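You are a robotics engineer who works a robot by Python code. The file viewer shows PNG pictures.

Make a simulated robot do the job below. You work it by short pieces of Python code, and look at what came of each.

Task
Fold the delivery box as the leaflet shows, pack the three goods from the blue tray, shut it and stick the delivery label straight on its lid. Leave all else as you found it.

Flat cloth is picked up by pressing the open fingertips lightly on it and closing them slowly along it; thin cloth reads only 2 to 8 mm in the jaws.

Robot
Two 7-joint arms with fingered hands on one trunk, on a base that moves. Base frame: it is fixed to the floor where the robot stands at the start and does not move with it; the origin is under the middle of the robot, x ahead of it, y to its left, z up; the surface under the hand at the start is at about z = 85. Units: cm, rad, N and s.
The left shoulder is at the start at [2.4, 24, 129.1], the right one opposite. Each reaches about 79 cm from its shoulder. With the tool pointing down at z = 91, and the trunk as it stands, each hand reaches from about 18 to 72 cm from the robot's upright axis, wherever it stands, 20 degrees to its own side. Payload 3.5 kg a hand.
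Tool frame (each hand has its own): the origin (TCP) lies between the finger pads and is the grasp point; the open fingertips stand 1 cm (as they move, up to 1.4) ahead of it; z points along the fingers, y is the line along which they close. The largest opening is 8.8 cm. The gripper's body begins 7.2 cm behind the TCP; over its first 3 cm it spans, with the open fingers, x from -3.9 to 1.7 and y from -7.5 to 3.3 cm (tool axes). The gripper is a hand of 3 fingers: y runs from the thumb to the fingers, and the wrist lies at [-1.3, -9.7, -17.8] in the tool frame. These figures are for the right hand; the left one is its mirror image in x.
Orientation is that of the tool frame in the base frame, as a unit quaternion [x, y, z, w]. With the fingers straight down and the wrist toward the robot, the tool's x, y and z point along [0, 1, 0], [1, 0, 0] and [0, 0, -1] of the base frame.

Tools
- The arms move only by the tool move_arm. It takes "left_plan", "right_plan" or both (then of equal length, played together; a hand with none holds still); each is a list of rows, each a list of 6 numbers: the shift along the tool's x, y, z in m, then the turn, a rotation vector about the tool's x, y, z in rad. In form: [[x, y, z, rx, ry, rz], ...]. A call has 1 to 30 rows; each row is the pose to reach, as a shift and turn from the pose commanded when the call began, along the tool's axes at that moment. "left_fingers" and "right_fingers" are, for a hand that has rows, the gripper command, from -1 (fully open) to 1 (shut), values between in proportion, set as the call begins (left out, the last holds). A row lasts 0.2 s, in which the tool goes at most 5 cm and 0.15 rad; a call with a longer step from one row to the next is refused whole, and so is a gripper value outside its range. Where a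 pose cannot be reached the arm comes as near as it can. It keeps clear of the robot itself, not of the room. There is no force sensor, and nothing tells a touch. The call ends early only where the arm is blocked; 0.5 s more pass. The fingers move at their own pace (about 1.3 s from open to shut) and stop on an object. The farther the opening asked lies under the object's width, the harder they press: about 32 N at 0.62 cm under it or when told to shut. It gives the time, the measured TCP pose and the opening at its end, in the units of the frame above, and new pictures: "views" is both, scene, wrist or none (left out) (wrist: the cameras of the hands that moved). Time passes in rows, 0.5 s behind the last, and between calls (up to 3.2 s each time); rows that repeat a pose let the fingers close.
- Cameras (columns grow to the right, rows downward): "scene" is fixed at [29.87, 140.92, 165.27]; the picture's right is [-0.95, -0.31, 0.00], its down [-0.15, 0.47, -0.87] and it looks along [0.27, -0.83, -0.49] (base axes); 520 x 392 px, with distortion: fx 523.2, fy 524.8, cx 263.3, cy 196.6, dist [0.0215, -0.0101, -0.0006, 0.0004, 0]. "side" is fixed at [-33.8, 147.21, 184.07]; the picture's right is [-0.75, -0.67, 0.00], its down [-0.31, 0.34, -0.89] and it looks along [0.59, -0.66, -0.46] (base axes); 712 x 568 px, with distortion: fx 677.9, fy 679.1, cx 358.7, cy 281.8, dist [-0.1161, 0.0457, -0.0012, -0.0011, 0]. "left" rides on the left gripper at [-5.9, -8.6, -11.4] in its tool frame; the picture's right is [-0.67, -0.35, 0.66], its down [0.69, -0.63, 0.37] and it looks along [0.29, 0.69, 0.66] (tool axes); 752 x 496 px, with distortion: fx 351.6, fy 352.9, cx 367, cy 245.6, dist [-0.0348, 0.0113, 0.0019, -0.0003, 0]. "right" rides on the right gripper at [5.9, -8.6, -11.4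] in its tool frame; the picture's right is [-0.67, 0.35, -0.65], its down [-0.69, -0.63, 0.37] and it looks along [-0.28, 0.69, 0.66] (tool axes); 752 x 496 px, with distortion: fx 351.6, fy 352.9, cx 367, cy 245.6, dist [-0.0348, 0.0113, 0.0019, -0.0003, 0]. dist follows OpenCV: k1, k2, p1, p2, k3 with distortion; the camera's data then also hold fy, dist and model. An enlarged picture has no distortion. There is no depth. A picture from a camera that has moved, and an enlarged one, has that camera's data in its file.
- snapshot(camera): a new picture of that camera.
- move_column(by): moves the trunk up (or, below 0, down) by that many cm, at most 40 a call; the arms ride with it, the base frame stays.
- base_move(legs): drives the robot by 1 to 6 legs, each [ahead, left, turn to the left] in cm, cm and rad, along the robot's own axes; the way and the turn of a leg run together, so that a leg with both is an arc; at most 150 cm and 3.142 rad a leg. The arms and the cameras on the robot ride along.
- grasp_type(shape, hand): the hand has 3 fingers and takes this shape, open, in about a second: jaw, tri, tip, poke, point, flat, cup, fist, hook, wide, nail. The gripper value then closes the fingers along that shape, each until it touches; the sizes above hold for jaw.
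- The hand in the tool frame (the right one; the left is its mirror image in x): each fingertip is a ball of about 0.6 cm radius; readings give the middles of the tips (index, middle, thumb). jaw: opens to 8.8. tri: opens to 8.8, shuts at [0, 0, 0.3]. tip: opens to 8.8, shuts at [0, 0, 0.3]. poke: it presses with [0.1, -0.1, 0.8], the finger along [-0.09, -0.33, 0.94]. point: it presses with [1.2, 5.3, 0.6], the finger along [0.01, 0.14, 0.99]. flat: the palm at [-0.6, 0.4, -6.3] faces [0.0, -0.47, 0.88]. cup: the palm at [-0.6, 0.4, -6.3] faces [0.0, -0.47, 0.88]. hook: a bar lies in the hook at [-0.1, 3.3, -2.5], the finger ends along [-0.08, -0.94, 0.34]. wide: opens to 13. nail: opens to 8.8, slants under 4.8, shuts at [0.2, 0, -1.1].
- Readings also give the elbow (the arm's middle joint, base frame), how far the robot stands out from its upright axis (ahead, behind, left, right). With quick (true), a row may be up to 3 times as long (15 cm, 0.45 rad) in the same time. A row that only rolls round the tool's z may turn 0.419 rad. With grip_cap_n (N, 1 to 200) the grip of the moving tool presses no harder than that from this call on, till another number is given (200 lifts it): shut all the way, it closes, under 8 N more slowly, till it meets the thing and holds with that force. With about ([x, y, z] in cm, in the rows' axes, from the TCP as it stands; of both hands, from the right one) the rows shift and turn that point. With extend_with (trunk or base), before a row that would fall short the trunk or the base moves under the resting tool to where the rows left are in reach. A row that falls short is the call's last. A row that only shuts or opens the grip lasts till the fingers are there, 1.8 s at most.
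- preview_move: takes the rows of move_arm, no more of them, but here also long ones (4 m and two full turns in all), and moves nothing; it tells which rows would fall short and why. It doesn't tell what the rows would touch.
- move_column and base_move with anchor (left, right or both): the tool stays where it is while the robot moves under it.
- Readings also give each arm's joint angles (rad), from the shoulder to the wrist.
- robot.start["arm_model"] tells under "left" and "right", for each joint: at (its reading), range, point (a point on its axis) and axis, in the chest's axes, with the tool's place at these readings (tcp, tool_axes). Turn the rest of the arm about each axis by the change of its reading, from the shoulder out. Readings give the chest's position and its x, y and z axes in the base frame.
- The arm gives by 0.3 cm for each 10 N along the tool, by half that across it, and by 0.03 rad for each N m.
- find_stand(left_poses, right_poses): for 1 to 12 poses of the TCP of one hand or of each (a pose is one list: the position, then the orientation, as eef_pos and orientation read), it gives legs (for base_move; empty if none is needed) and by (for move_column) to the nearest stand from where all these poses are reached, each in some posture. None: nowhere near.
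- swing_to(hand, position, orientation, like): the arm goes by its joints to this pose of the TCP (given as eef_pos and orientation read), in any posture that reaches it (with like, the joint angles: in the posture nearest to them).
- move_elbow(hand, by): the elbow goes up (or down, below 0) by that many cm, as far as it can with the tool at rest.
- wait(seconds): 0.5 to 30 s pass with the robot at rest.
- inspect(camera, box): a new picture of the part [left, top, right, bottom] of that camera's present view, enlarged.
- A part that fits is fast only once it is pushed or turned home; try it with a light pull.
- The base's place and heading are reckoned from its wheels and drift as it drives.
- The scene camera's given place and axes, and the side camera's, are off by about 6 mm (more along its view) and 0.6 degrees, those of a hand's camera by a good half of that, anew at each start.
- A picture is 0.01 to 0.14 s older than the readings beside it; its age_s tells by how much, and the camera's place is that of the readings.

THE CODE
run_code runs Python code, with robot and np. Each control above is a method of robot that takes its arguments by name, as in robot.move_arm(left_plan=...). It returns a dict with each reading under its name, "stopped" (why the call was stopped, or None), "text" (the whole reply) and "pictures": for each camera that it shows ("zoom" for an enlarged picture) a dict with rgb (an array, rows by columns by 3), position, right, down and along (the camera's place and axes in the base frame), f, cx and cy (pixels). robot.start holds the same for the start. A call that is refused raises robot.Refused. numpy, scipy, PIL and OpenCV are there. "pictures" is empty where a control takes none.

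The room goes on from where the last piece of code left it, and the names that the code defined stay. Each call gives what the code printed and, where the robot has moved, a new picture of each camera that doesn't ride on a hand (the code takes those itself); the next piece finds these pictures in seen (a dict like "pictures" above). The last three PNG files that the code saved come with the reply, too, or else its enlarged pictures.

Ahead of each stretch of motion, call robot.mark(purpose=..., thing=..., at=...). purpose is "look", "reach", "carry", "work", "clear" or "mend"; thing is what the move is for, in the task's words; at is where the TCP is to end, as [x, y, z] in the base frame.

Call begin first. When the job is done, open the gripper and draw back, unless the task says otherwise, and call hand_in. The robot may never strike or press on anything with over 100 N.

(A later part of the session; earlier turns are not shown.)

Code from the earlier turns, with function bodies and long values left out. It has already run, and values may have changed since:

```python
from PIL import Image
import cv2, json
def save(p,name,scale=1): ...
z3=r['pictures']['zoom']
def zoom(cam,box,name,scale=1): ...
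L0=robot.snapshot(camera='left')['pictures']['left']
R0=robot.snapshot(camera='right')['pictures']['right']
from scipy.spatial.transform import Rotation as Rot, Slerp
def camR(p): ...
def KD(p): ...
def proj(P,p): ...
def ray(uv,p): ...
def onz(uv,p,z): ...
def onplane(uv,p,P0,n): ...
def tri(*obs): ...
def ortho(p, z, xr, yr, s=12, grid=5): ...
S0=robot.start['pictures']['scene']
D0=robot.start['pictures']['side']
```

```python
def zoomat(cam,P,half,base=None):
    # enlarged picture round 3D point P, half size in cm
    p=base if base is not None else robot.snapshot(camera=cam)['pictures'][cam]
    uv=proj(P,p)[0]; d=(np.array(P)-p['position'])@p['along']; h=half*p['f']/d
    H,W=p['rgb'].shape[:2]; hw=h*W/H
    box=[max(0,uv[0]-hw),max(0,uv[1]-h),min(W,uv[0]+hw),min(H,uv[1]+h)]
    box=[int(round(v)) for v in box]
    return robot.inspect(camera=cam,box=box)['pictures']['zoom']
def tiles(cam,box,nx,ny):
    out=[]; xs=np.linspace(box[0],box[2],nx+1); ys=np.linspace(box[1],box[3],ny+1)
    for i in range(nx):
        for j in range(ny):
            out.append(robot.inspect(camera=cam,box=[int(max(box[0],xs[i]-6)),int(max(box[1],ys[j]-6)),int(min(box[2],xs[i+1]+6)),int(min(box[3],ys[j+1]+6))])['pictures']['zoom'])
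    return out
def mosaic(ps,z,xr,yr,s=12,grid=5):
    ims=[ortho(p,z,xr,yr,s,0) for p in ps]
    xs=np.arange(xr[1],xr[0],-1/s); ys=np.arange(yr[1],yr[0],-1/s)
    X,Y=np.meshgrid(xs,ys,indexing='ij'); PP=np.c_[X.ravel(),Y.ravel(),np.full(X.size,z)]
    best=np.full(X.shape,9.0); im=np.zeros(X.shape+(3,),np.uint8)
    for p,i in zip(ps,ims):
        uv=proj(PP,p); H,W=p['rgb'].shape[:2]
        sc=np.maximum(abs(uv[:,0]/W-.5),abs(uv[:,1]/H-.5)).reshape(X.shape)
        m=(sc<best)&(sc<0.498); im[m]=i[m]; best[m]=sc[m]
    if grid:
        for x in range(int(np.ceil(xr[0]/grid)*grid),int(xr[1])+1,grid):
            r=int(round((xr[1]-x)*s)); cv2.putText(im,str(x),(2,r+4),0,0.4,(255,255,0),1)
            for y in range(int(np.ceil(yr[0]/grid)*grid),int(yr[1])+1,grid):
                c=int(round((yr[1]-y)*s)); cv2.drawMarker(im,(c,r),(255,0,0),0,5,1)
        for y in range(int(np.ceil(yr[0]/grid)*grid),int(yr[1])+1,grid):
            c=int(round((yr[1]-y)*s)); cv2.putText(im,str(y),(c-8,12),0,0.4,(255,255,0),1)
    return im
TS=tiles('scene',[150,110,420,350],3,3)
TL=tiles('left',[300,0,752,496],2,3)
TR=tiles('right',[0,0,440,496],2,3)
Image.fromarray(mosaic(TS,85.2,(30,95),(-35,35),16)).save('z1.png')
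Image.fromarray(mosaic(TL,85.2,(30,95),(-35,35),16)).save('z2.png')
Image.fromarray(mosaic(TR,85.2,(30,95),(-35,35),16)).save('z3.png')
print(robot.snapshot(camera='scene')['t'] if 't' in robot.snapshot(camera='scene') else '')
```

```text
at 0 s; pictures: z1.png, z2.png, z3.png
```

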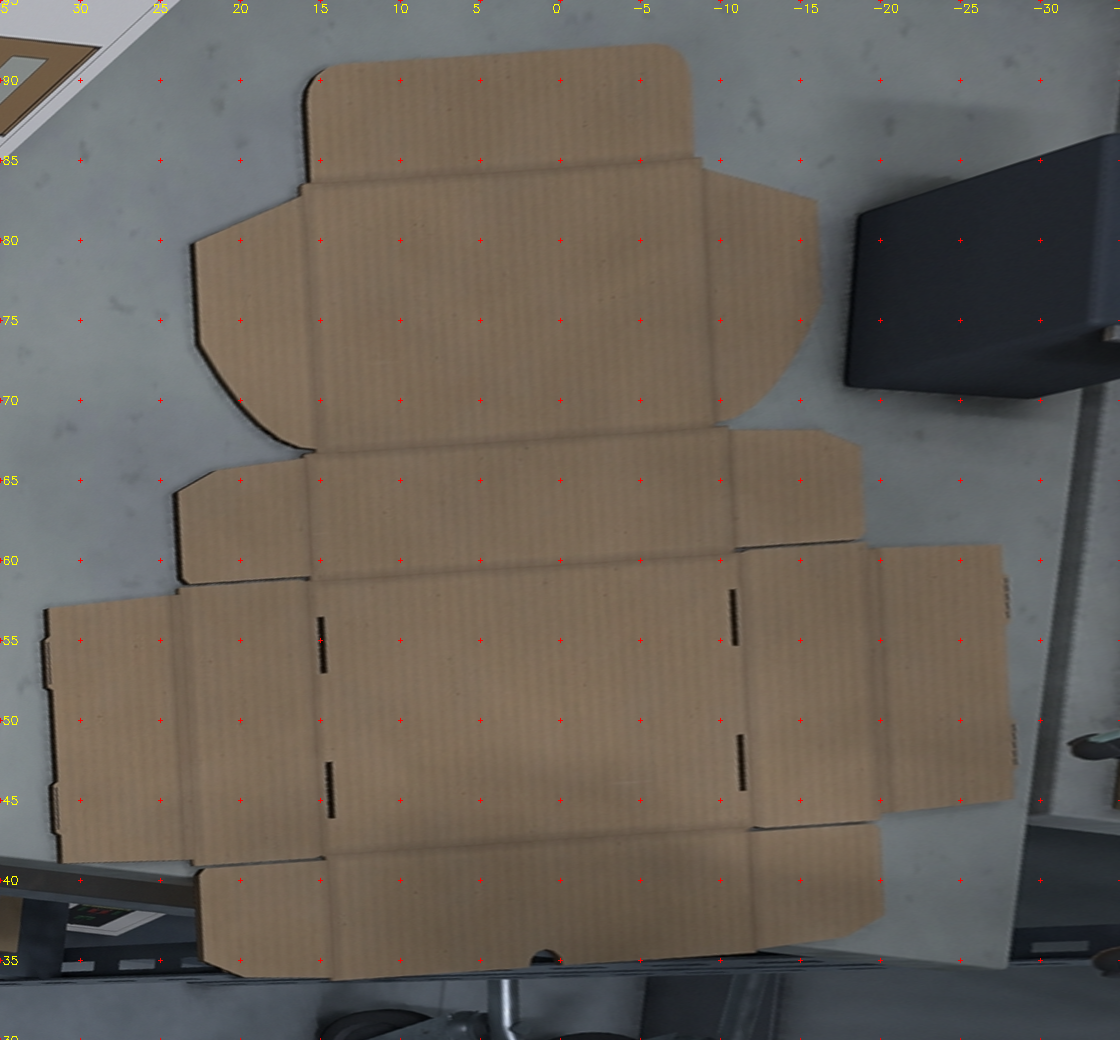

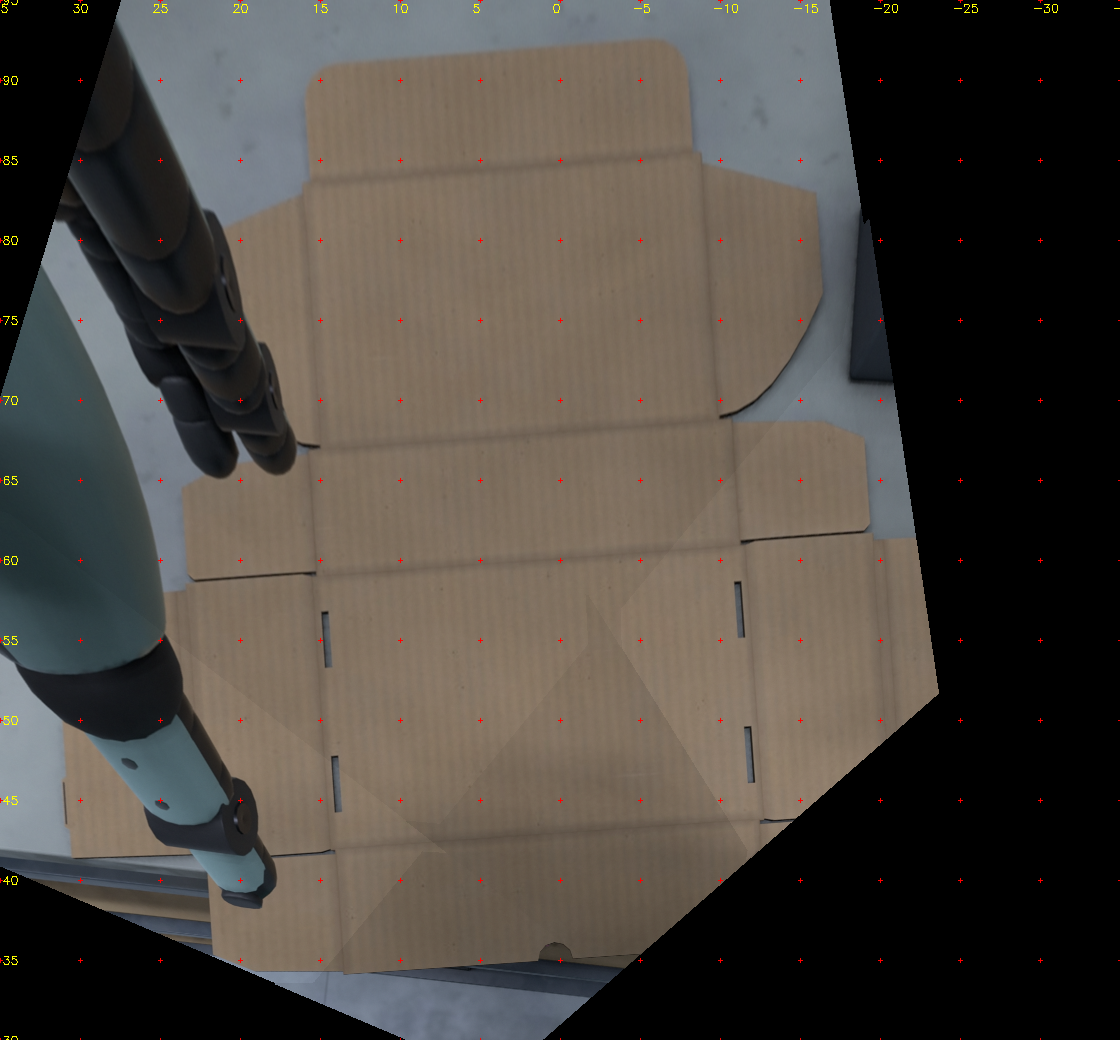

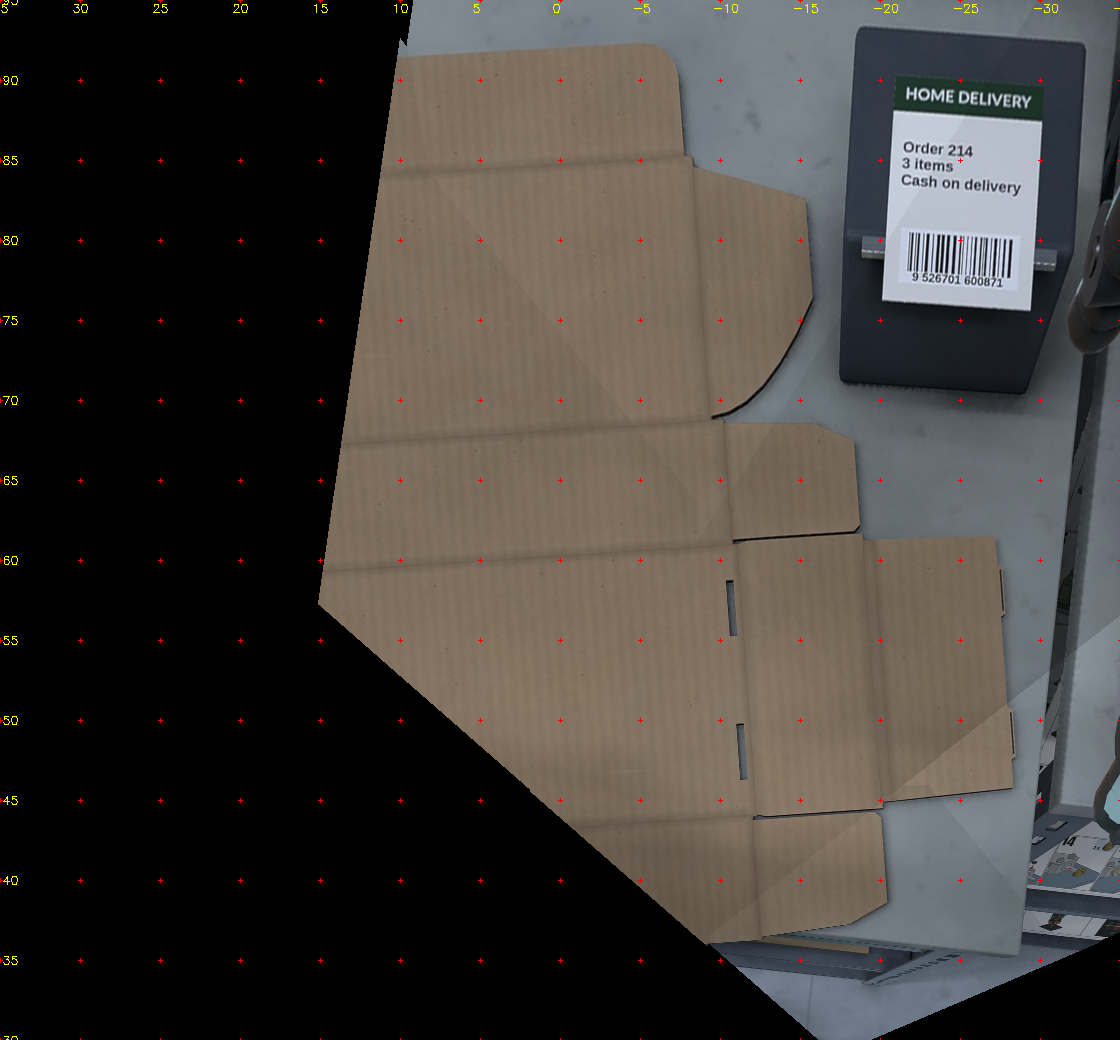

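```python
TD=tiles('side',[230,230,560,450],3,3)
Image.fromarray(mosaic(TD,85.2,(30,95),(-35,35),16)).save('z1.png')
st=robot.start
def tipsW(r,h):
    R=Rot.from_quat(r[h+'_orientation']); return np.array(r[h+'_eef_pos'])+R.apply(np.array(r[h+'_fingertips']))
def drawtips(p,r,hands=('left','right'),scale=2):
    im=cv2.resize(p['rgb'],None,fx=scale,fy=scale,interpolation=cv2.INTER_CUBIC)
    for h in hands:
        for T in tipsW(r,h):
            uv=proj(T,p)[0]; d=(T-p['position'])@p['along']
            if d>0 and abs(uv).max()<5000: cv2.circle(im,(int(round((uv[0]+.5)*scale)),int(round((uv[1]+.5)*scale))),int(0.6*p['f']/d*scale),(255,0,0),1)
    return im
zs=robot.inspect(camera='scene',box=[355,70,450,165])['pictures']['zoom']
Image.fromarray(drawtips(zs,st)).save('z2.png')
Image.fromarray(np.vstack([drawtips(L0,st,('left',))[380:950,500:1100],drawtips(R0,st,('right',))[380:950,500:1100]])).save('z3.png')
```

```text
at 0 s; pictures: z1.png, z2.png, z3.png
```

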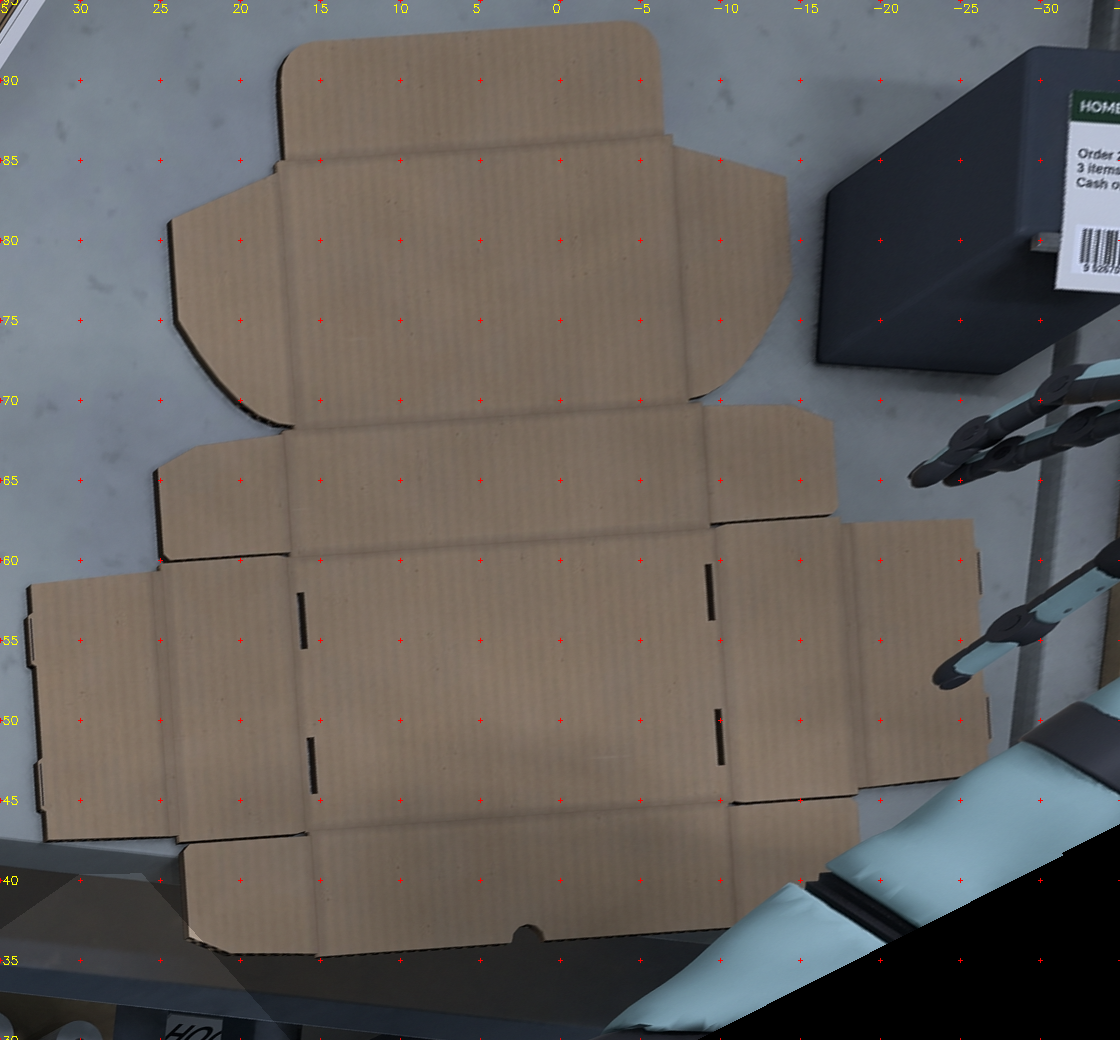

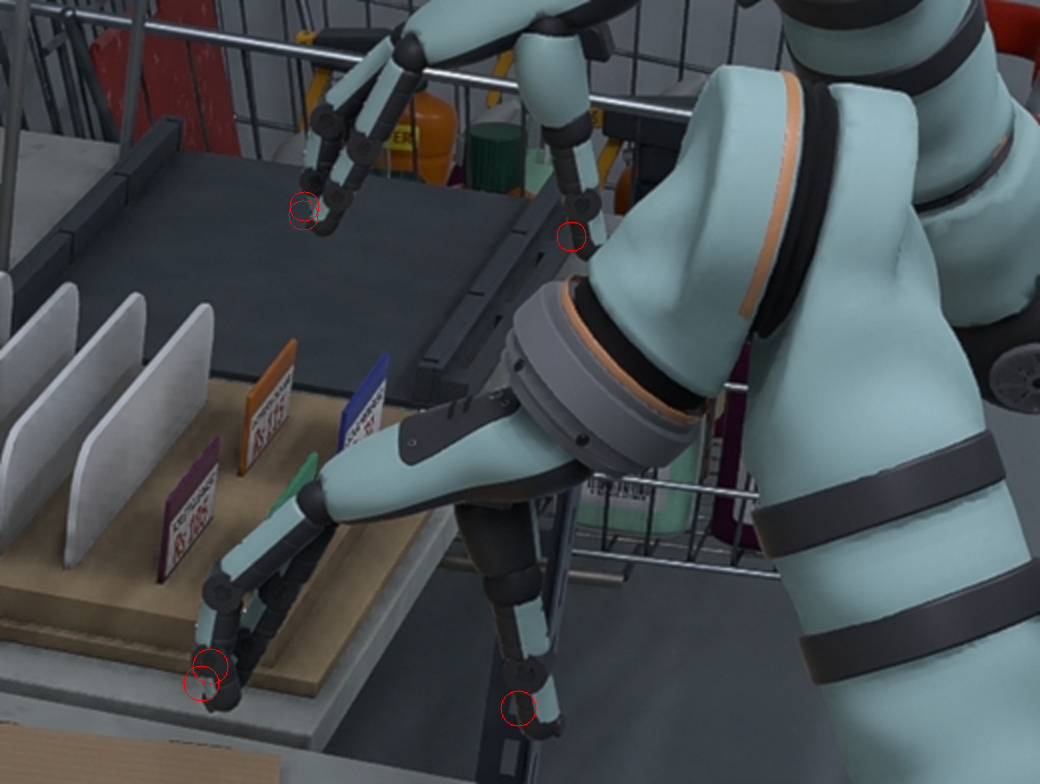

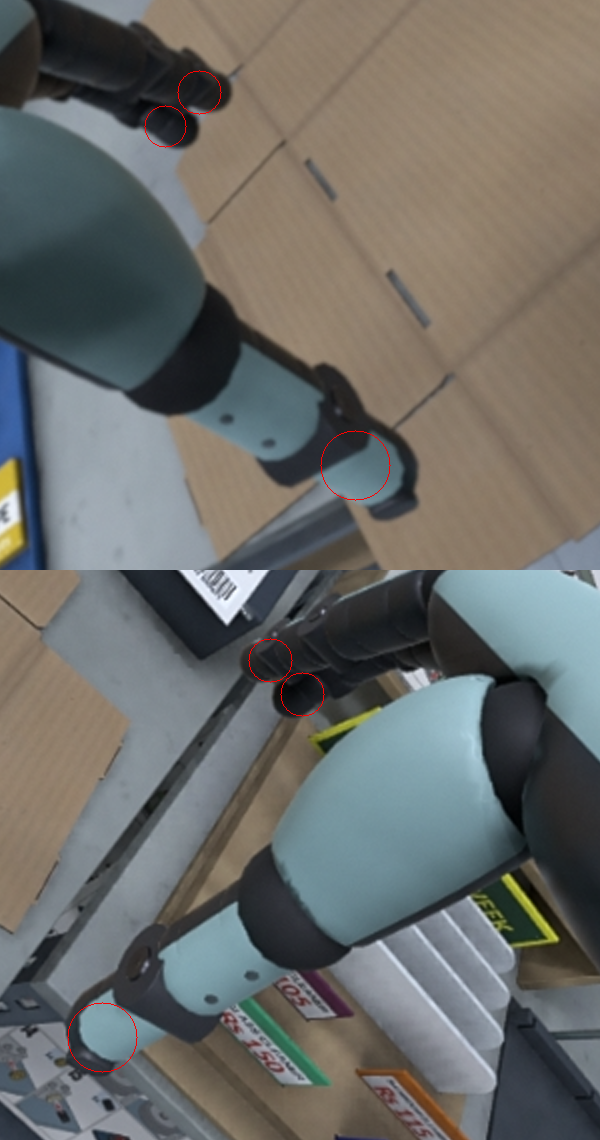

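```python
from scipy.optimize import least_squares
F={ 'A':dict(S=(817,201),L=(816,193),R=(806,199),D=(786,177)),
'B':dict(S=(820,430),L=(822,421),R=(815,423),D=(793,405)),
'C':dict(S=(861,447),L=(864,438),R=(854,440),D=(833,422)),
'D':dict(S=(733,617),L=(739,609),R=(731,608),D=(709,592)),
'E':dict(S=(741,762),L=(749,754),R=(742,751),D=(719,737)),
'F':dict(S=(322,645),L=(326,639),D=(302,620)),
'G':dict(S=(330,790),L=(336,784),D=(312,765)),
'H':dict(S=(1001,545),R=(996,537),D=(973,519)),
'I':dict(S=(1014,798),R=(1013,788)),
'J':dict(S=(63,862),L=(72,857),D=(48,838)),
'K':dict(S=(337,979),L=(344,974),D=(319,954)),
'M':dict(S=(702,157),R=(692,156),D=(671,135)),
'N':dict(L=(823,293),R=(812,298)),
'O':dict(S=(885,914),R=(887,902)),
'P':dict(S=(178,493),L=(182,487),D=(158,469)),
'Q':dict(S=(196,243),D=(173,220)),
'R':dict(S=(199,344),D=(178,320)),
'S':dict(S=(49,608),D=(32,584)),
'T':dict(S=(545,950),L=(555,942),D=(527,925)),
'U':dict(S=(215,471),D=(194,448)),
}
CAM0={'S':S0,'D':D0,'L':L0,'R':R0}
def corr(p,c):
    q=dict(p); R=camR(p); R2=Rot.from_rotvec(c[3:]).as_matrix()@R
    q['position']=np.array(p['position'])+R.T@c[:3]; q['right'],q['down'],q['along']=R2; return q
obs=[]
for n,d in F.items():
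    for c,(col,row) in d.items():
        obs.append((n,c,proj([95-row/16,35-col/16,85.2],CAM0[c])[0]))
names=list(F); cams='SDLR'
tl=tipsW(st,'left'); tr=tipsW(st,'right')
tipobs=[(tl[2]+[0,0,-.25],(541/2,720/2)),(tl[1]+[0,0,-.25],(222/2,693/2)),(tr[0]+[0,0,-.25],(321/2,220/2))]
def res(x):
    C={c:x[6*i:6*i+6] for i,c in enumerate(cams)}; z=x[24]; P={n:np.r_[x[25+2*i:27+2*i],z] for i,n in enumerate(names)}
    r=[]
    for n,c,uv in obs:
        p=corr(CAM0[c],C[c]); d=(P[n]-p['position'])@p['along']
        r+=list((proj(P[n],p)[0]-uv)*d/p['f']/0.06)
    for T,uv in tipobs:
        p=corr(zs,C['S']); d=(T-p['position'])@p['along']; r+=list((proj(T,p)[0]-np.array(uv))*d/p['f']/0.15)
    for c in cams:
        s=1 if c in 'SD' else .55
        r+=list(C[c][:3]/(np.array([.35,.35,.6])*s))+list(C[c][3:]/(0.0065*s))
    r.append((z-85.2)/0.6)
    return np.array(r)
x0=np.r_[np.zeros(24),85.2,np.concatenate([[95-list(F[n].values())[0][1]/16,35-list(F[n].values())[0][0]/16] for n in names])]
sol=least_squares(res,x0); x=sol.x
cov=np.linalg.inv(sol.jac.T@sol.jac)
print('z',x[24],np.sqrt(cov[24,24]),'cost',sol.cost,len(sol.fun))
CC={dict(S='scene',D='side',L='left',R='right')[c]:x[6*i:6*i+6] for i,c in enumerate(cams)}
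for k,v in CC.items(): print(k,v[:3].round(2),np.degrees(v[3:]).round(2))
PF={n:x[25+2*i:27+2*i] for i,n in enumerate(names)}
ctr=(PF['D']+PF['E']+PF['F']+PF['G'])/4
vv=(PF['F']+PF['G']-PF['D']-PF['E']); vv/=np.linalg.norm(vv); uu=np.array([vv[1],-vv[0]])
print(ctr,np.degrees(np.arctan2(uu[1],uu[0])))
for n in names: print(n,PF[n].round(2),np.round([(PF[n]-ctr)@uu,(PF[n]-ctr)@vv],2))
```

```text
z 85.11846829645327 0.12446686962754432 cost 13.714262969035088 147
scene [-0.49 -0.14  0.38] [0.09 0.02 0.38]
side [ 0.36  0.14 -0.03] [-0.05 -0.34  0.24]
left [-0.12  0.01  0.3 ] [ 0.14  0.09 -0.1 ]
right [ 0.06  0.07 -0.16] [ 0.02 -0.19  0.02]
[51.644028    1.70721129] 4.097786495549741
A [ 82.95 -15.58] [ 29.99 -19.48]
B [ 68.75 -16.05] [ 15.8  -18.94]
C [ 67.69 -18.59] [ 14.55 -21.39]
D [ 57.08 -10.83] [  4.53 -12.89]
E [ 48.05 -11.49] [ -4.53 -12.91]
F [55.25 14.89] [ 4.54 12.9 ]
G [46.2  14.26] [-4.54 12.91]
H [ 61.62 -27.49] [  7.87 -29.84]
I [ 45.81 -28.54] [ -7.98 -29.76]
J [41.65 30.84] [-7.89 29.77]
K [34.37 13.75] [-16.37  13.25]
M [85.63 -8.38] [ 33.18 -12.49]
N [ 76.66 -15.98] [ 23.69 -19.43]
O [ 38.59 -20.6 ] [-14.61 -21.32]
P [64.7  23.93] [14.61 21.23]
Q [80.21 23.04] [30.01 19.24]
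R [73.95 22.75] [23.75 19.39]
S [57.49 31.91] [ 7.99 29.71]
T [36.28  0.61] [-15.4  -0. ]
U [66.03 21.68] [15.78 18.9 ]
at 0 s; pictures: none, as the robot has not moved
```

```python
def fix(p,cam): return corr(p,CC[cam])
def orthoF(ps,O,U,V,ur,vr,s=16,grid=5,tick=1):
    # plane through O spanned by U (up in picture) and V (left in picture)
    us=np.arange(ur[1],ur[0],-1/s); vs=np.arange(vr[1],vr[0],-1/s)
    A,B=np.meshgrid(us,vs,indexing='ij'); PP=np.array(O)+A.ravel()[:,None]*np.array(U)+B.ravel()[:,None]*np.array(V)
    best=np.full(A.shape,9.0); im=np.zeros(A.shape+(3,),np.uint8)
    for p in ps:
        uv=proj(PP,p).astype(np.float32); H,W=p['rgb'].shape[:2]
        i=cv2.remap(p['rgb'],uv[:,0].reshape(A.shape),uv[:,1].reshape(A.shape),cv2.INTER_CUBIC)
        sc=np.maximum(abs(uv[:,0]/W-.5),abs(uv[:,1]/H-.5)).reshape(A.shape)
        m=(sc<best)&(sc<0.498); im[m]=i[m]; best[m]=sc[m]
    if grid:
        for x in range(int(np.ceil(ur[0]/grid)*grid),int(ur[1])+1,grid):
            r=int(round((ur[1]-x)*s)); cv2.putText(im,str(x),(2,r+4),0,0.4,(255,255,0),1)
            for y in range(int(np.ceil(vr[0]/grid)*grid),int(vr[1])+1,grid):
                c=int(round((vr[1]-y)*s)); cv2.drawMarker(im,(c,r),(255,0,0),0,5,1)
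        for y in range(int(np.ceil(vr[0]/grid)*grid),int(vr[1])+1,grid):
            c=int(round((vr[1]-y)*s)); cv2.putText(im,str(y),(c-8,12),0,0.4,(255,255,0),1)
    return im
ZT=84.93
O=np.r_[ctr,85.12]; U=np.r_[uu,0]; V=np.r_[vv,0]
im=orthoF([fix(p,'right') for p in TR],O,U,V,(-18,18),(-32,4),30,1)
Image.fromarray(im).save('z1.png')
im=orthoF([fix(p,'right') for p in TR],O,U,V,(12,43),(-24,7),30,1)
Image.fromarray(im).save('z2.png')
TS2=tiles('scene',[0,110,420,392],4,3)
Image.fromarray(orthoF([fix(p,'scene') for p in TS2],[0,0,ZT],[1,0,0],[0,1,0],(28,110),(-40,90),10,5)).save('z3.png')
```

```text
at 0 s; pictures: z1.png, z2.png, z3.png
```

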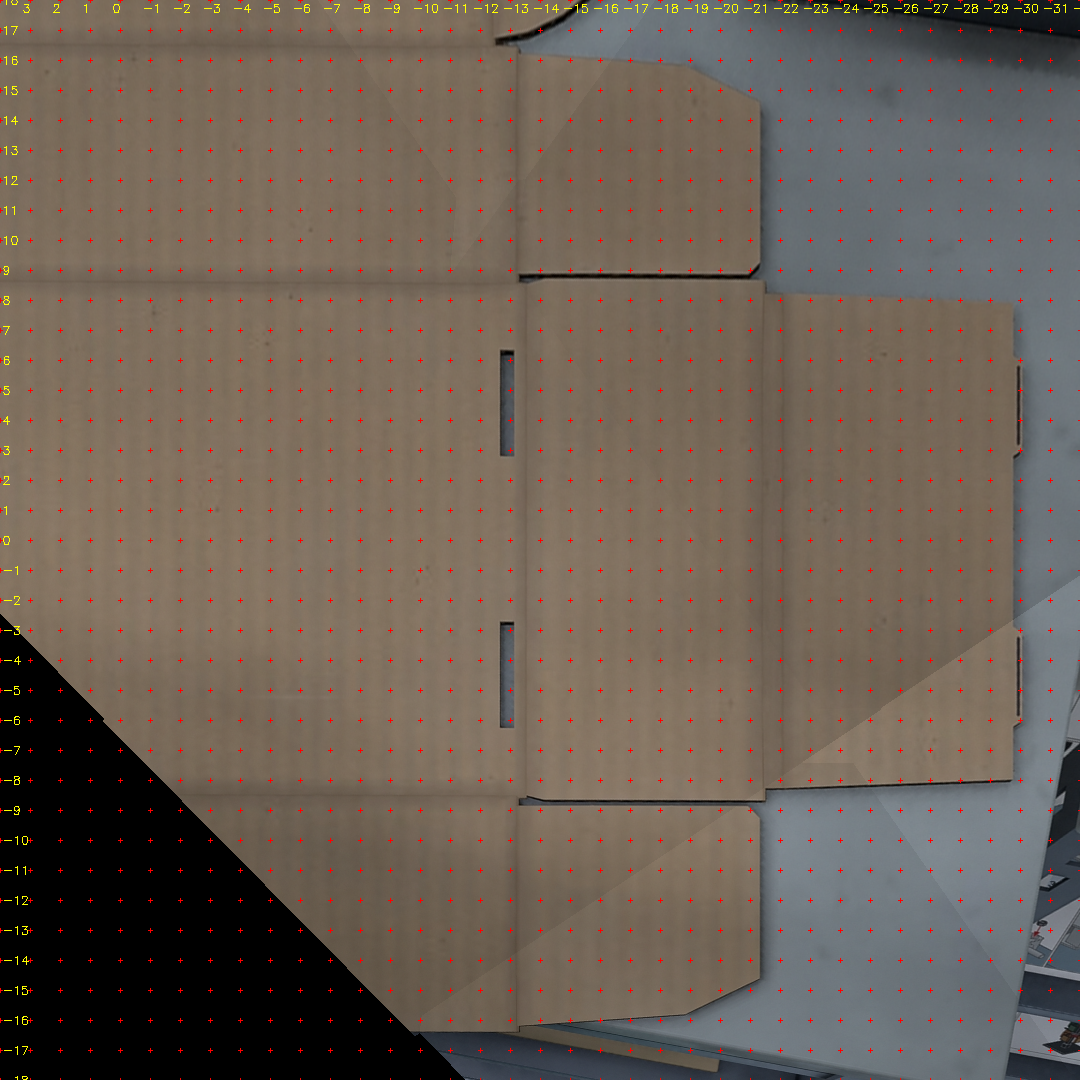

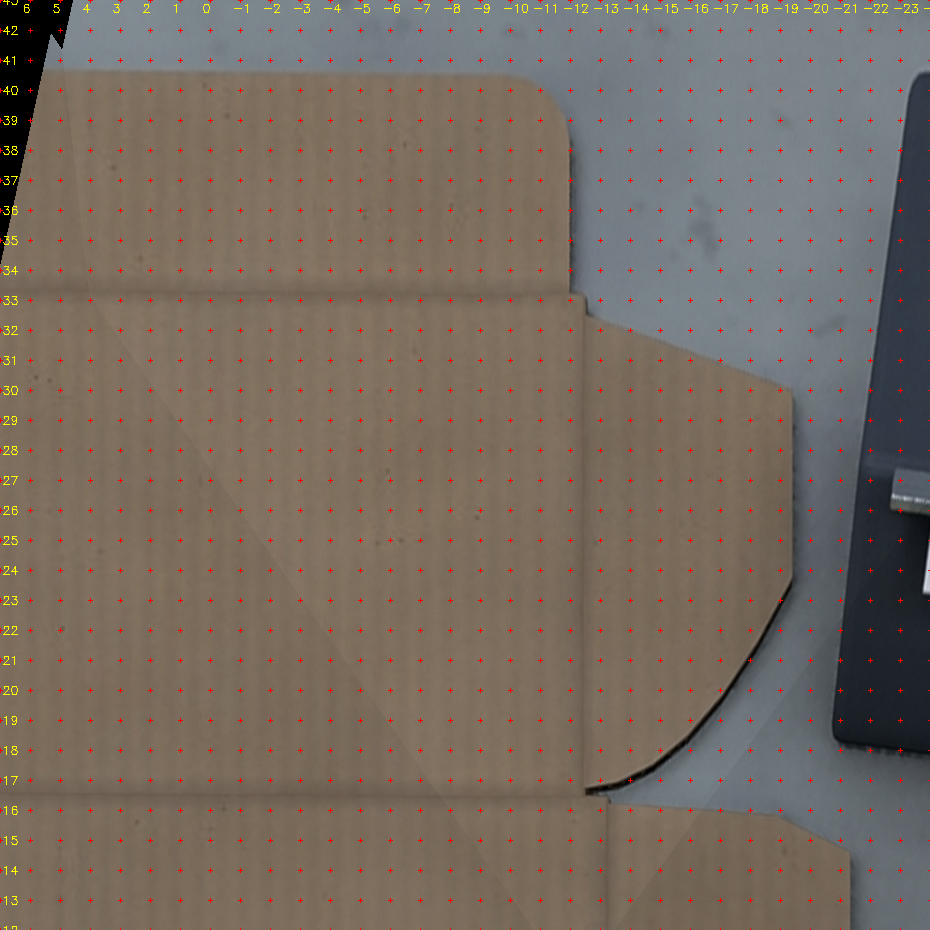

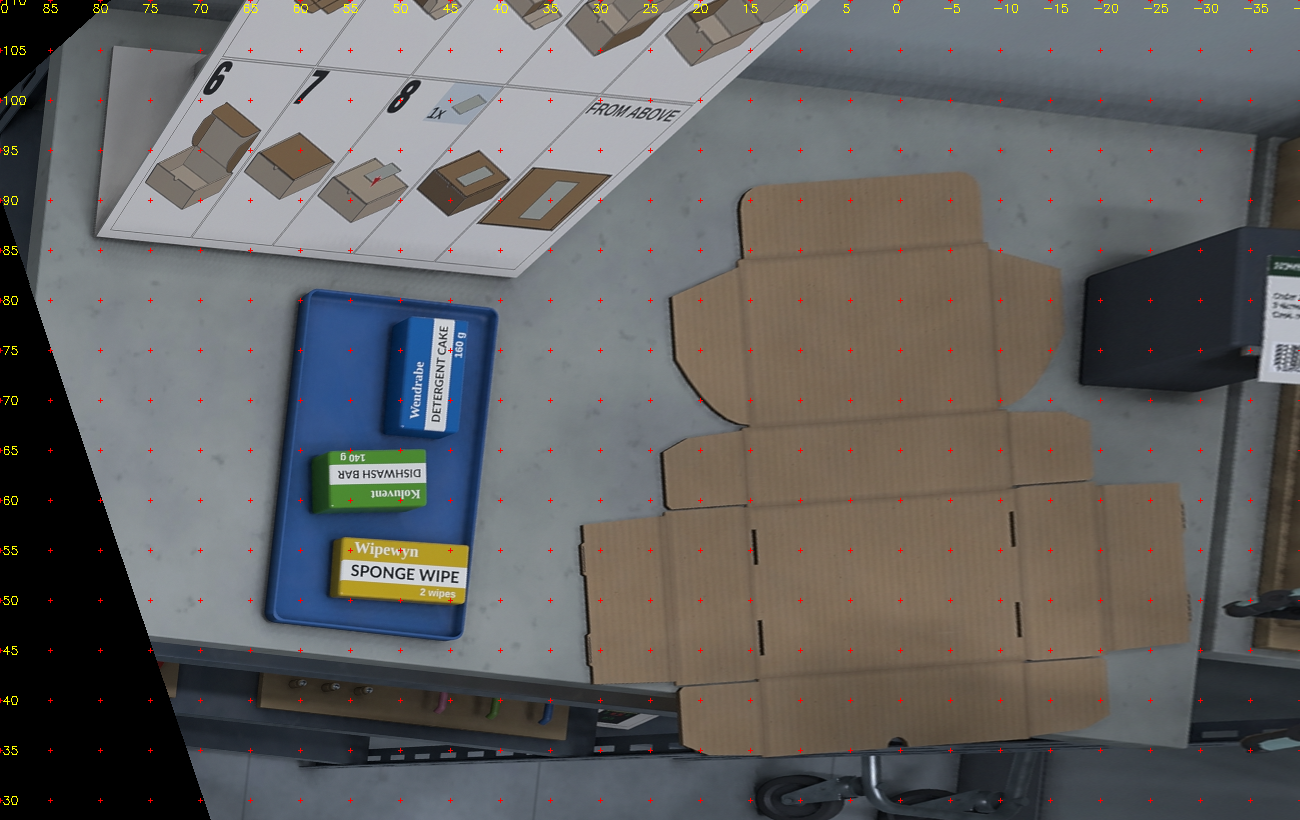

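```python
np.set_printoptions(precision=2,suppress=True,linewidth=160)
def A(*a): return np.array(a,float)
def unit(v): v=np.array(v,float); return v/np.linalg.norm(v)
def Rz(d): return Rot.from_euler('z',d,degrees=True)
def Rx(d): return Rot.from_euler('x',d,degrees=True)
def Ry(d): return Rot.from_euler('y',d,degrees=True)
def Rax(ax,d): return Rot.from_rotvec(unit(ax)*np.radians(d))
def ori(z,y):
    z=unit(z); y=np.array(y,float); y=unit(y-z*(y@z)); return Rot.from_matrix(np.c_[np.cross(y,z),y,z])
DOWN=ori([0,0,-1],[1,0,0])
def mir(h,p):
    p=np.array(p,float).copy()
    if h=='left': p[...,0]*=-1
    return p
# ---------- box model
def mv(P,s): P=np.array(P,float); P[:,1]*=s; return P
PAN={'floor':(None,None,None,[(-8.55,-13.5),(-8.55,13.5),(8.55,13.5),(8.55,-13.5)]),
 'front':('floor',(-8.55,0),(0,1),[(-8.55,-13.25),(-8.55,13.25),(-16.4,13.25),(-16.4,-13.25)]),
 'back':('floor',(8.55,0),(0,-1),[(8.55,-13.25),(8.55,13.25),(16.5,13.25),(16.5,-13.25)]),
 'lid':('back',(16.5,0),(0,-1),[(16.5,-12.45),(16.5,12.45),(33.2,12.45),(33.2,-12.45)]),
 'tuck':('lid',(33.2,0),(0,-1),[(33.2,-12),(33.2,12),(38.6,12),(40,11.4),(40.6,10),(40.6,-10),(40,-11.4),(38.6,-12)])}
for s,n in((1,'L'),(-1,'R')):
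    PAN['fe'+n]=('front',(0,13.25*s),(s,0),mv([(-8.85,13.25),(-8.85,20.9),(-9.2,21.3),(-14.6,21.3),(-15.8,18.9),(-16.2,13.25)],s))
    PAN['be'+n]=('back',(0,13.25*s),(s,0),mv([(8.85,13.25),(8.85,20.9),(9.2,21.3),(14.6,21.3),(15.8,18.9),(16.2,13.25)],s))
    PAN['out'+n]=('floor',(0,13.5*s),(s,0),mv([(-8.65,13.5),(8.65,13.5),(8.65,21.45),(-8.65,21.45)],s))
    PAN['top'+n]=('out'+n,(0,21.45*s),(s,0),mv([(-8.27,21.45),(8.27,21.45),(8.25,22.1),(-8.25,22.1)],s))
    PAN['in'+n]=('top'+n,(0,22.1*s),(s,0),mv([(-8.25,22.1),(8.25,22.1),(7.93,29.8),(-7.93,29.8)],s))
    PAN['fl'+n]=('lid',(0,12.45*s),(s,0),mv([(16.7,12.45),(16.9,13.6),(17.4,14.8),(18.3,15.9),(19.8,17.1),(21.5,18.2),(23.7,19.4),(30,19.4),(32.5,12.45)],s))
BOX=dict(p=A(ctr[0],ctr[1],85.03),R=Rz(4.1),ang={})
def panT(n,box=None):
    box=box or BOX
    par,h,ax,_=PAN[n]
    if par is None: return box['p'],box['R']
    p,R=panT(par,box); r=Rax([ax[0],ax[1],0],box['ang'].get(n,0)); h=A(h[0],h[1],0)
    return p+R.apply(h-r.apply(h)),R*r
def panP(n,uvw,box=None):
    p,R=panT(n,box); return p+R.apply(np.array(uvw,float))
def panPoly(n,box=None):
    P=np.array(PAN[n][3],float); return panP(n,np.c_[P,np.zeros(len(P))],box)
def withang(box=None,**k):
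    b=dict(box or BOX); b['ang']=dict(b['ang'],**k); return b
def B(u,v,w=0,box=None): return panP('floor',[u,v,w],box)
def overlay(p,box=None,scale=2,r=None,names=None):
    im=cv2.resize(p['rgb'],None,fx=scale,fy=scale,interpolation=cv2.INTER_CUBIC)
    for n in (names or PAN):
        P=panPoly(n,box); P=np.vstack([np.linspace(P[i],P[(i+1)%len(P)],8) for i in range(len(P))])
        uv=proj(P,p)
        if abs(uv).max()>4000: continue
        cv2.polylines(im,[((uv+.5)*scale*16-8).astype(np.int32)],True,(0,255,0),1,cv2.LINE_AA,4)
    if r is not None:
        for h in('left','right'):
            for T in tipsW(r,h):
                uv=proj(T,p)[0]; d=(T-p['position'])@p['along']
                if d>1 and abs(uv).max()<5000: cv2.circle(im,(int(round((uv[0]+.5)*scale)),int(round((uv[1]+.5)*scale))),int(0.6*p['f']/d*scale),(255,0,0),1)
    return im
# ---------- arm model
AM=robot.start['arm_model']
def fk(h,q,r=None):
    r=r or LAST; m=AM[h]; R=np.eye(3); t=np.zeros(3); pts=[]; axs=[]
    for i in range(7):
        a=np.array(m['axis'][i]); a/=np.linalg.norm(a); c=np.array(m['point'][i]); pts.append(R@c+t); axs.append(R@a)
        Ri=Rot.from_rotvec(a*(q[i]-m['at'][i])).as_matrix(); t=t+R@(c-Ri@c); R=R@Ri
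    C=np.array(r['chest axes']).T; c0=np.array(r['chest position'])
    return c0+C@(R@np.array(m['tcp'])+t),Rot.from_matrix(C@R@np.array(m['tool_axes']).T),c0+np.array(pts)@C.T,np.array(axs)@C.T
def ik(h,p,R,q0=None,r=None,w=0.02):
    r=r or LAST; q0=np.array(r[h+'_joint angles'] if q0 is None else q0,float); rg=np.array(AM[h]['range'])
    def f(q):
        pp,RR,_,_=fk(h,q,r); return np.r_[pp-p,20*(RR*R.inv()).as_rotvec(),w*(q-q0)]
    s=least_squares(f,np.clip(q0,rg[:,0]+.03,rg[:,1]-.03),bounds=(rg[:,0]+.02,rg[:,1]-.02))
    return s.x,np.linalg.norm(s.fun[:6])
LAST=robot.start
CMD={h:(np.array(LAST[h+'_eef_pos'],float),DOWN) for h in('left','right')}
def rel(h,poses):
    p0,R0=CMD[h]; return [list(map(float,np.r_[R0.inv().apply(p-p0)/100,(R0.inv()*R).as_rotvec()])) for p,R in poses]
def seg(a,b,v=4.0,w=0.13,n=None):
    d=np.linalg.norm(b[0]-a[0]); rv=(a[1].inv()*b[1]).as_rotvec()
    n=n or max(1,int(np.ceil(max(d/v,np.linalg.norm(rv)/w)-1e-6)))
    return [(a[0]+(b[0]-a[0])*k/n,a[1]*Rot.from_rotvec(rv*k/n)) for k in range(1,n+1)]
def chain(a,wps,v=4.0,w=0.13):
    out=[]
    for b in wps: out+=seg(a,b,v,w); a=b
    return out
def smooth(a,wps,v=4.0,w=0.13,rad=4.0,n=None):
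    # rounded path through way points, evenly timed
    P=[a]+chain(a,wps,v/8,w/8); pos=np.array([p for p,_ in P]); Q=np.array([R.as_quat() for _,R in P])
    for i in range(1,len(Q)):
        if Q[i]@Q[i-1]<0: Q[i]*=-1
    k=int(rad/(v/8)); N=len(P); out=[]
    n=n or int(np.ceil((N-1)/8))
    for t in np.linspace(0,N-1,n+1)[1:]:
        i=int(round(t)); kk=min(k,i,N-1-i)
        out.append((pos[i-kk:i+kk+1].mean(0),Rot.from_quat(Q[i-kk:i+kk+1].mean(0))))
    return out
def show(r=None):
    r=r or LAST
    for h in('left','right'):
        p=np.array(r[h+'_eef_pos']); R=Rot.from_quat(r[h+'_orientation'])
        print(h,p,'err',p-CMD[h][0],'rot',np.degrees((R*CMD[h][1].inv()).as_rotvec()),'w',r[h+'_width'],'elb',r[h+'_elbow'],'q',np.array(r[h+'_joint angles']),'\n   tips',r[h+'_fingertips'])
    print('t',r['t'],'stopped',r['stopped'],'chest',r['chest position'],'base',r['robot x, y, heading'])
def go(left=None,right=None,lf=None,rf=None,quiet=False,**kw):
    global LAST
    n=max(len(left or []),len(right or [])); PL={}
    for h,pl in(('left',left),('right',right)):
        if pl: PL[h]=list(pl)+[pl[-1]]*(n-len(pl))
    k=int(np.ceil(n/30)); cut=np.linspace(0,n,k+1).round().astype(int)
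    for i in range(k):
        a={h+'_plan':rel(h,PL[h][cut[i]:cut[i+1]]) for h in PL}
        if i==0:
            if lf is not None: a['left_fingers']=float(lf)
            if rf is not None: a['right_fingers']=float(rf)
        r=robot.move_arm(**a,**kw); LAST=r
        for h in PL: CMD[h]=PL[h][cut[i+1]-1]
        if r['stopped']: print('STOPPED',r['stopped']); print(r['text']); break
    if not quiet: show(r)
    return r
def prev(left=None,right=None):
    n=max(len(left or []),len(right or [])); a={}
    idx=np.unique(np.linspace(0,n-1,min(n,30)).round().astype(int))
    for h,pl in(('left',left),('right',right)):
        if pl: pl=list(pl)+[pl[-1]]*(n-len(pl)); a[h+'_plan']=rel(h,[pl[i] for i in idx])
    r=robot.preview_move(**a); print(r['text']); return r
for h in('left','right'):
    p,R,pts,ax=fk(h,LAST[h+'_joint angles']); print(p,pts,R.inv().apply(pts[4:]-p),R.inv().apply(ax[4:]))
Image.fromarray(overlay(fix(z3,'scene'),r=LAST)).save('z1.png')
zz=zoom('side',[500,60,712,568],'z2.png',1.5)
```

```text
[ 39.26   9.66 106.15] [[  1.74  17.32 129.06]
 [  2.44  24.02 129.17]
 [  5.24  23.29 120.61]
 [ 14.17  20.31 101.53]
 [ 20.6   16.63 107.62]
 [ 29.54  10.92 123.91]
 [ 32.85  10.91 119.52]] [[  7.   -18.65  -1.51]
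 [  1.27  -9.69 -17.78]
 [  1.26  -6.39 -13.39]] [[ 0.3  -0.46  0.84]
 [-0.16 -0.98  0.11]
 [ 0.   -0.6  -0.8 ]]
[ 40.94 -22.38 111.33] [[  1.74 -17.28 129.07]
 [  2.68 -23.95 129.26]
 [  6.66 -27.77 122.11]
 [ 18.56 -36.03 106.51]
 [ 24.46 -32.35 113.14]
 [ 31.24 -23.6  129.11]
 [ 34.55 -23.62 124.72]] [[ -9.99 -16.47  -1.8 ]
 [ -1.26  -9.68 -17.79]
 [ -1.27  -6.38 -13.39]] [[ 0.45  0.35 -0.82]
 [ 0.14  0.98 -0.11]
 [-0.    0.6   0.8 ]]
at 0 s; pictures: z1.png, z2.png
```

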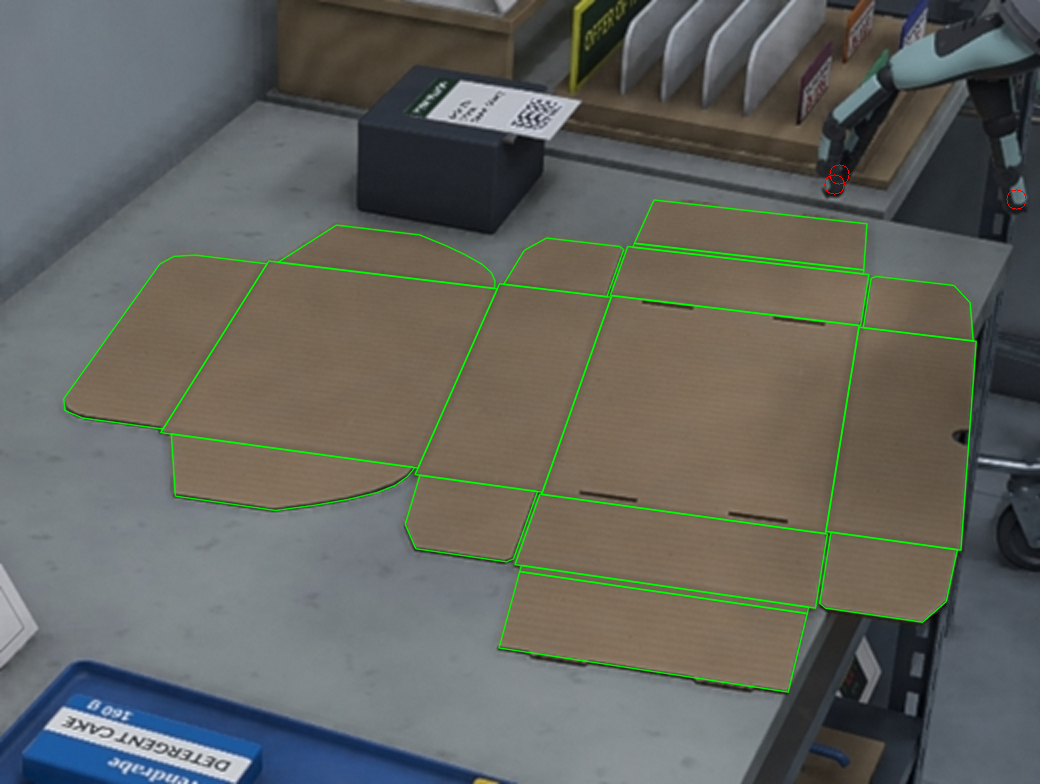

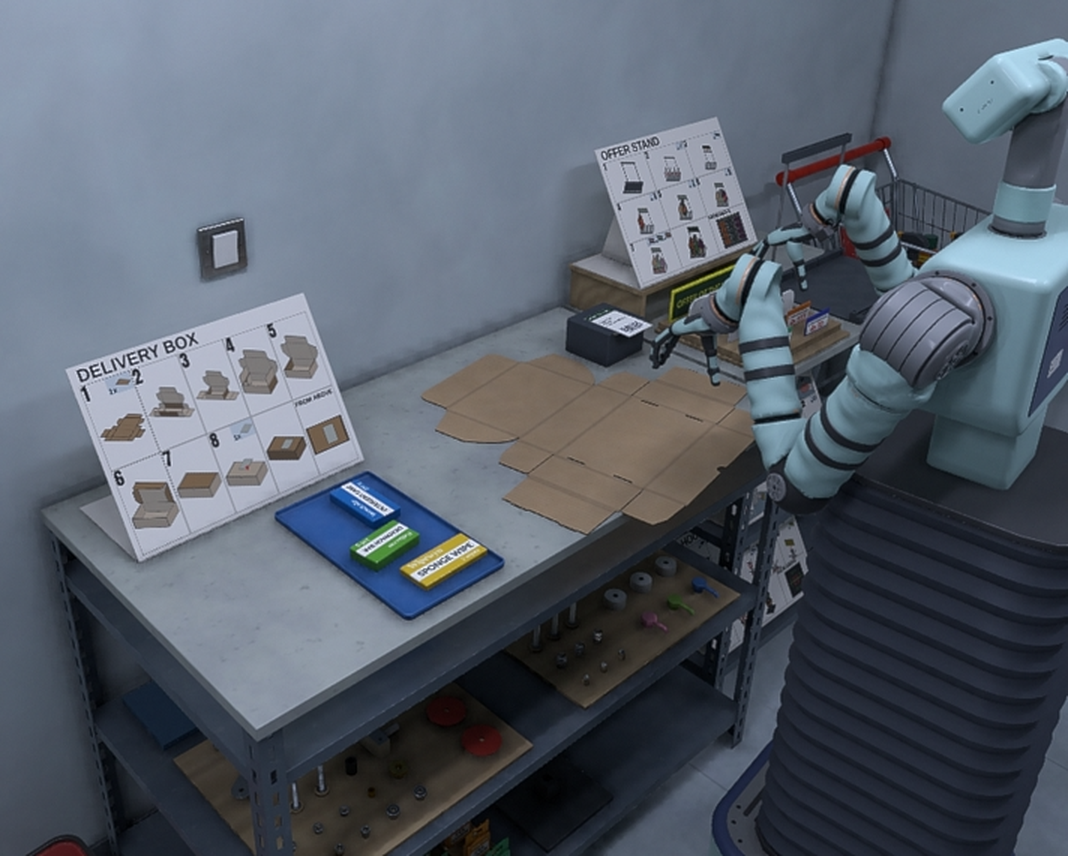

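```python
BODY=[([-1.3,-9.7,-17.8],[-1.3,-9.7,-17.8],5.0),([-1.3,-8.2,-15.8],[-1.3,-6.9,-14.1],4.0),
 ([-1.3,-5.0,-11.3],[-1.5,1.2,-7.8],1.4),([0.2,-5.0,-11.3],[0.9,1.2,-7.8],1.4),([-1.3,-5.6,-12.1],[-1.3,-5.0,-11.3],2.6),
 ([5.9,-9.2,-12.2],[5.9,-9.2,-12.2],2.2),([2,-8.5,-13.5],[5.9,-9.2,-12.2],1.3)]
MCP=[A(0.9,2.0,-7.3),A(-1.6,2.0,-7.3)]; TB=A(0.3,-3.5,-8.0)
def fing(m,t,L=(4.4,2.4,1.75)):
    # planar finger from knuckle m to tip t, bulging to the back of the hand
    d=t-m; D=np.linalg.norm(d); e=d/D; n=A(0,e[2],-e[1]); n=unit(n-e*(n@e))
    best=None
    for a in np.radians(np.arange(0,100,1.0)):
        th=np.array([0,-a,-a-0.7*a]); v=np.array([L@np.cos(th),L@np.sin(th)])
        if np.linalg.norm(v)<=D: break
    o=-np.arctan2(v[1],v[0]); s=D/np.linalg.norm(v); P=[m]
    for l,x in zip(L,th): P.append(P[-1]+s*l*(np.cos(x+o)*e+np.sin(x+o)*n))
    return P
def handcaps(tips):
    # tips in right-hand tool coordinates
    C=[(np.array(a,float),np.array(b,float),r,'body') for a,b,r in BODY]
    for m,t,nm in zip(MCP,tips[:2],('index','middle')):
        P=fing(m,np.array(t,float),np.array([4.4,2.4,1.75])); C+=[(P[0],P[1],.8,nm+'1'),(P[1],P[2],.75,nm+'2'),(P[2],P[3],.62,nm+'3')]
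    t=np.array(tips[2],float); mid=TB+(t-TB)*0.45
    C+=[(TB,mid,1.25,'thumb1'),(mid,t,.68,'thumb2')]
    return C
def capsW(h,pose,tips=None,q=None):
    tips=mir(h,LAST[h+'_fingertips']) if tips is None else tips
    p,R=pose; C=[(p+R.apply(mir(h,a)),p+R.apply(mir(h,b)),r,n) for a,b,r,n in handcaps(tips)]
    if q is not None:
        _,_,pts,_=fk(h,q); C+=[(pts[5],pts[4],4.3,'fore'),(pts[4],pts[3],4.3,'fore0'),(pts[3],pts[1],4.8,'upper')]
    return C
def drawcaps(im,p,C,scale,col=(255,255,0)):
    for a,b,r,n in C:
        for t in np.linspace(0,1,max(2,int(np.linalg.norm(a-b)/r/1.2)+1)):
            T=a+(b-a)*t; uv=proj(T,p)[0]; d=(T-p['position'])@p['along']
            if d>2 and abs(uv).max()<3000: cv2.circle(im,(int((uv[0]+.5)*scale),int((uv[1]+.5)*scale)),int(r*p['f']/d*scale),col,1,cv2.LINE_AA)
    return im
def meas(h,r=None): r=r or LAST; return np.array(r[h+'_eef_pos'],float),Rot.from_quat(r[h+'_orientation'])
zd=robot.inspect(camera='side',box=[465,140,650,310])['pictures']['zoom']
for k,(p,cam,s) in enumerate(((zs,'scene',2),(zd,'side',1.5))):
    p=fix(p,cam); im=cv2.resize(p['rgb'],None,fx=s,fy=s,interpolation=cv2.INTER_CUBIC)
    for h in('left','right'): drawcaps(im,p,capsW(h,meas(h),q=LAST[h+'_joint angles']),s)
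    Image.fromarray(im).save(f'z{k+1}.png')
```

```text
at 0 s; pictures: z1.png, z2.png
```

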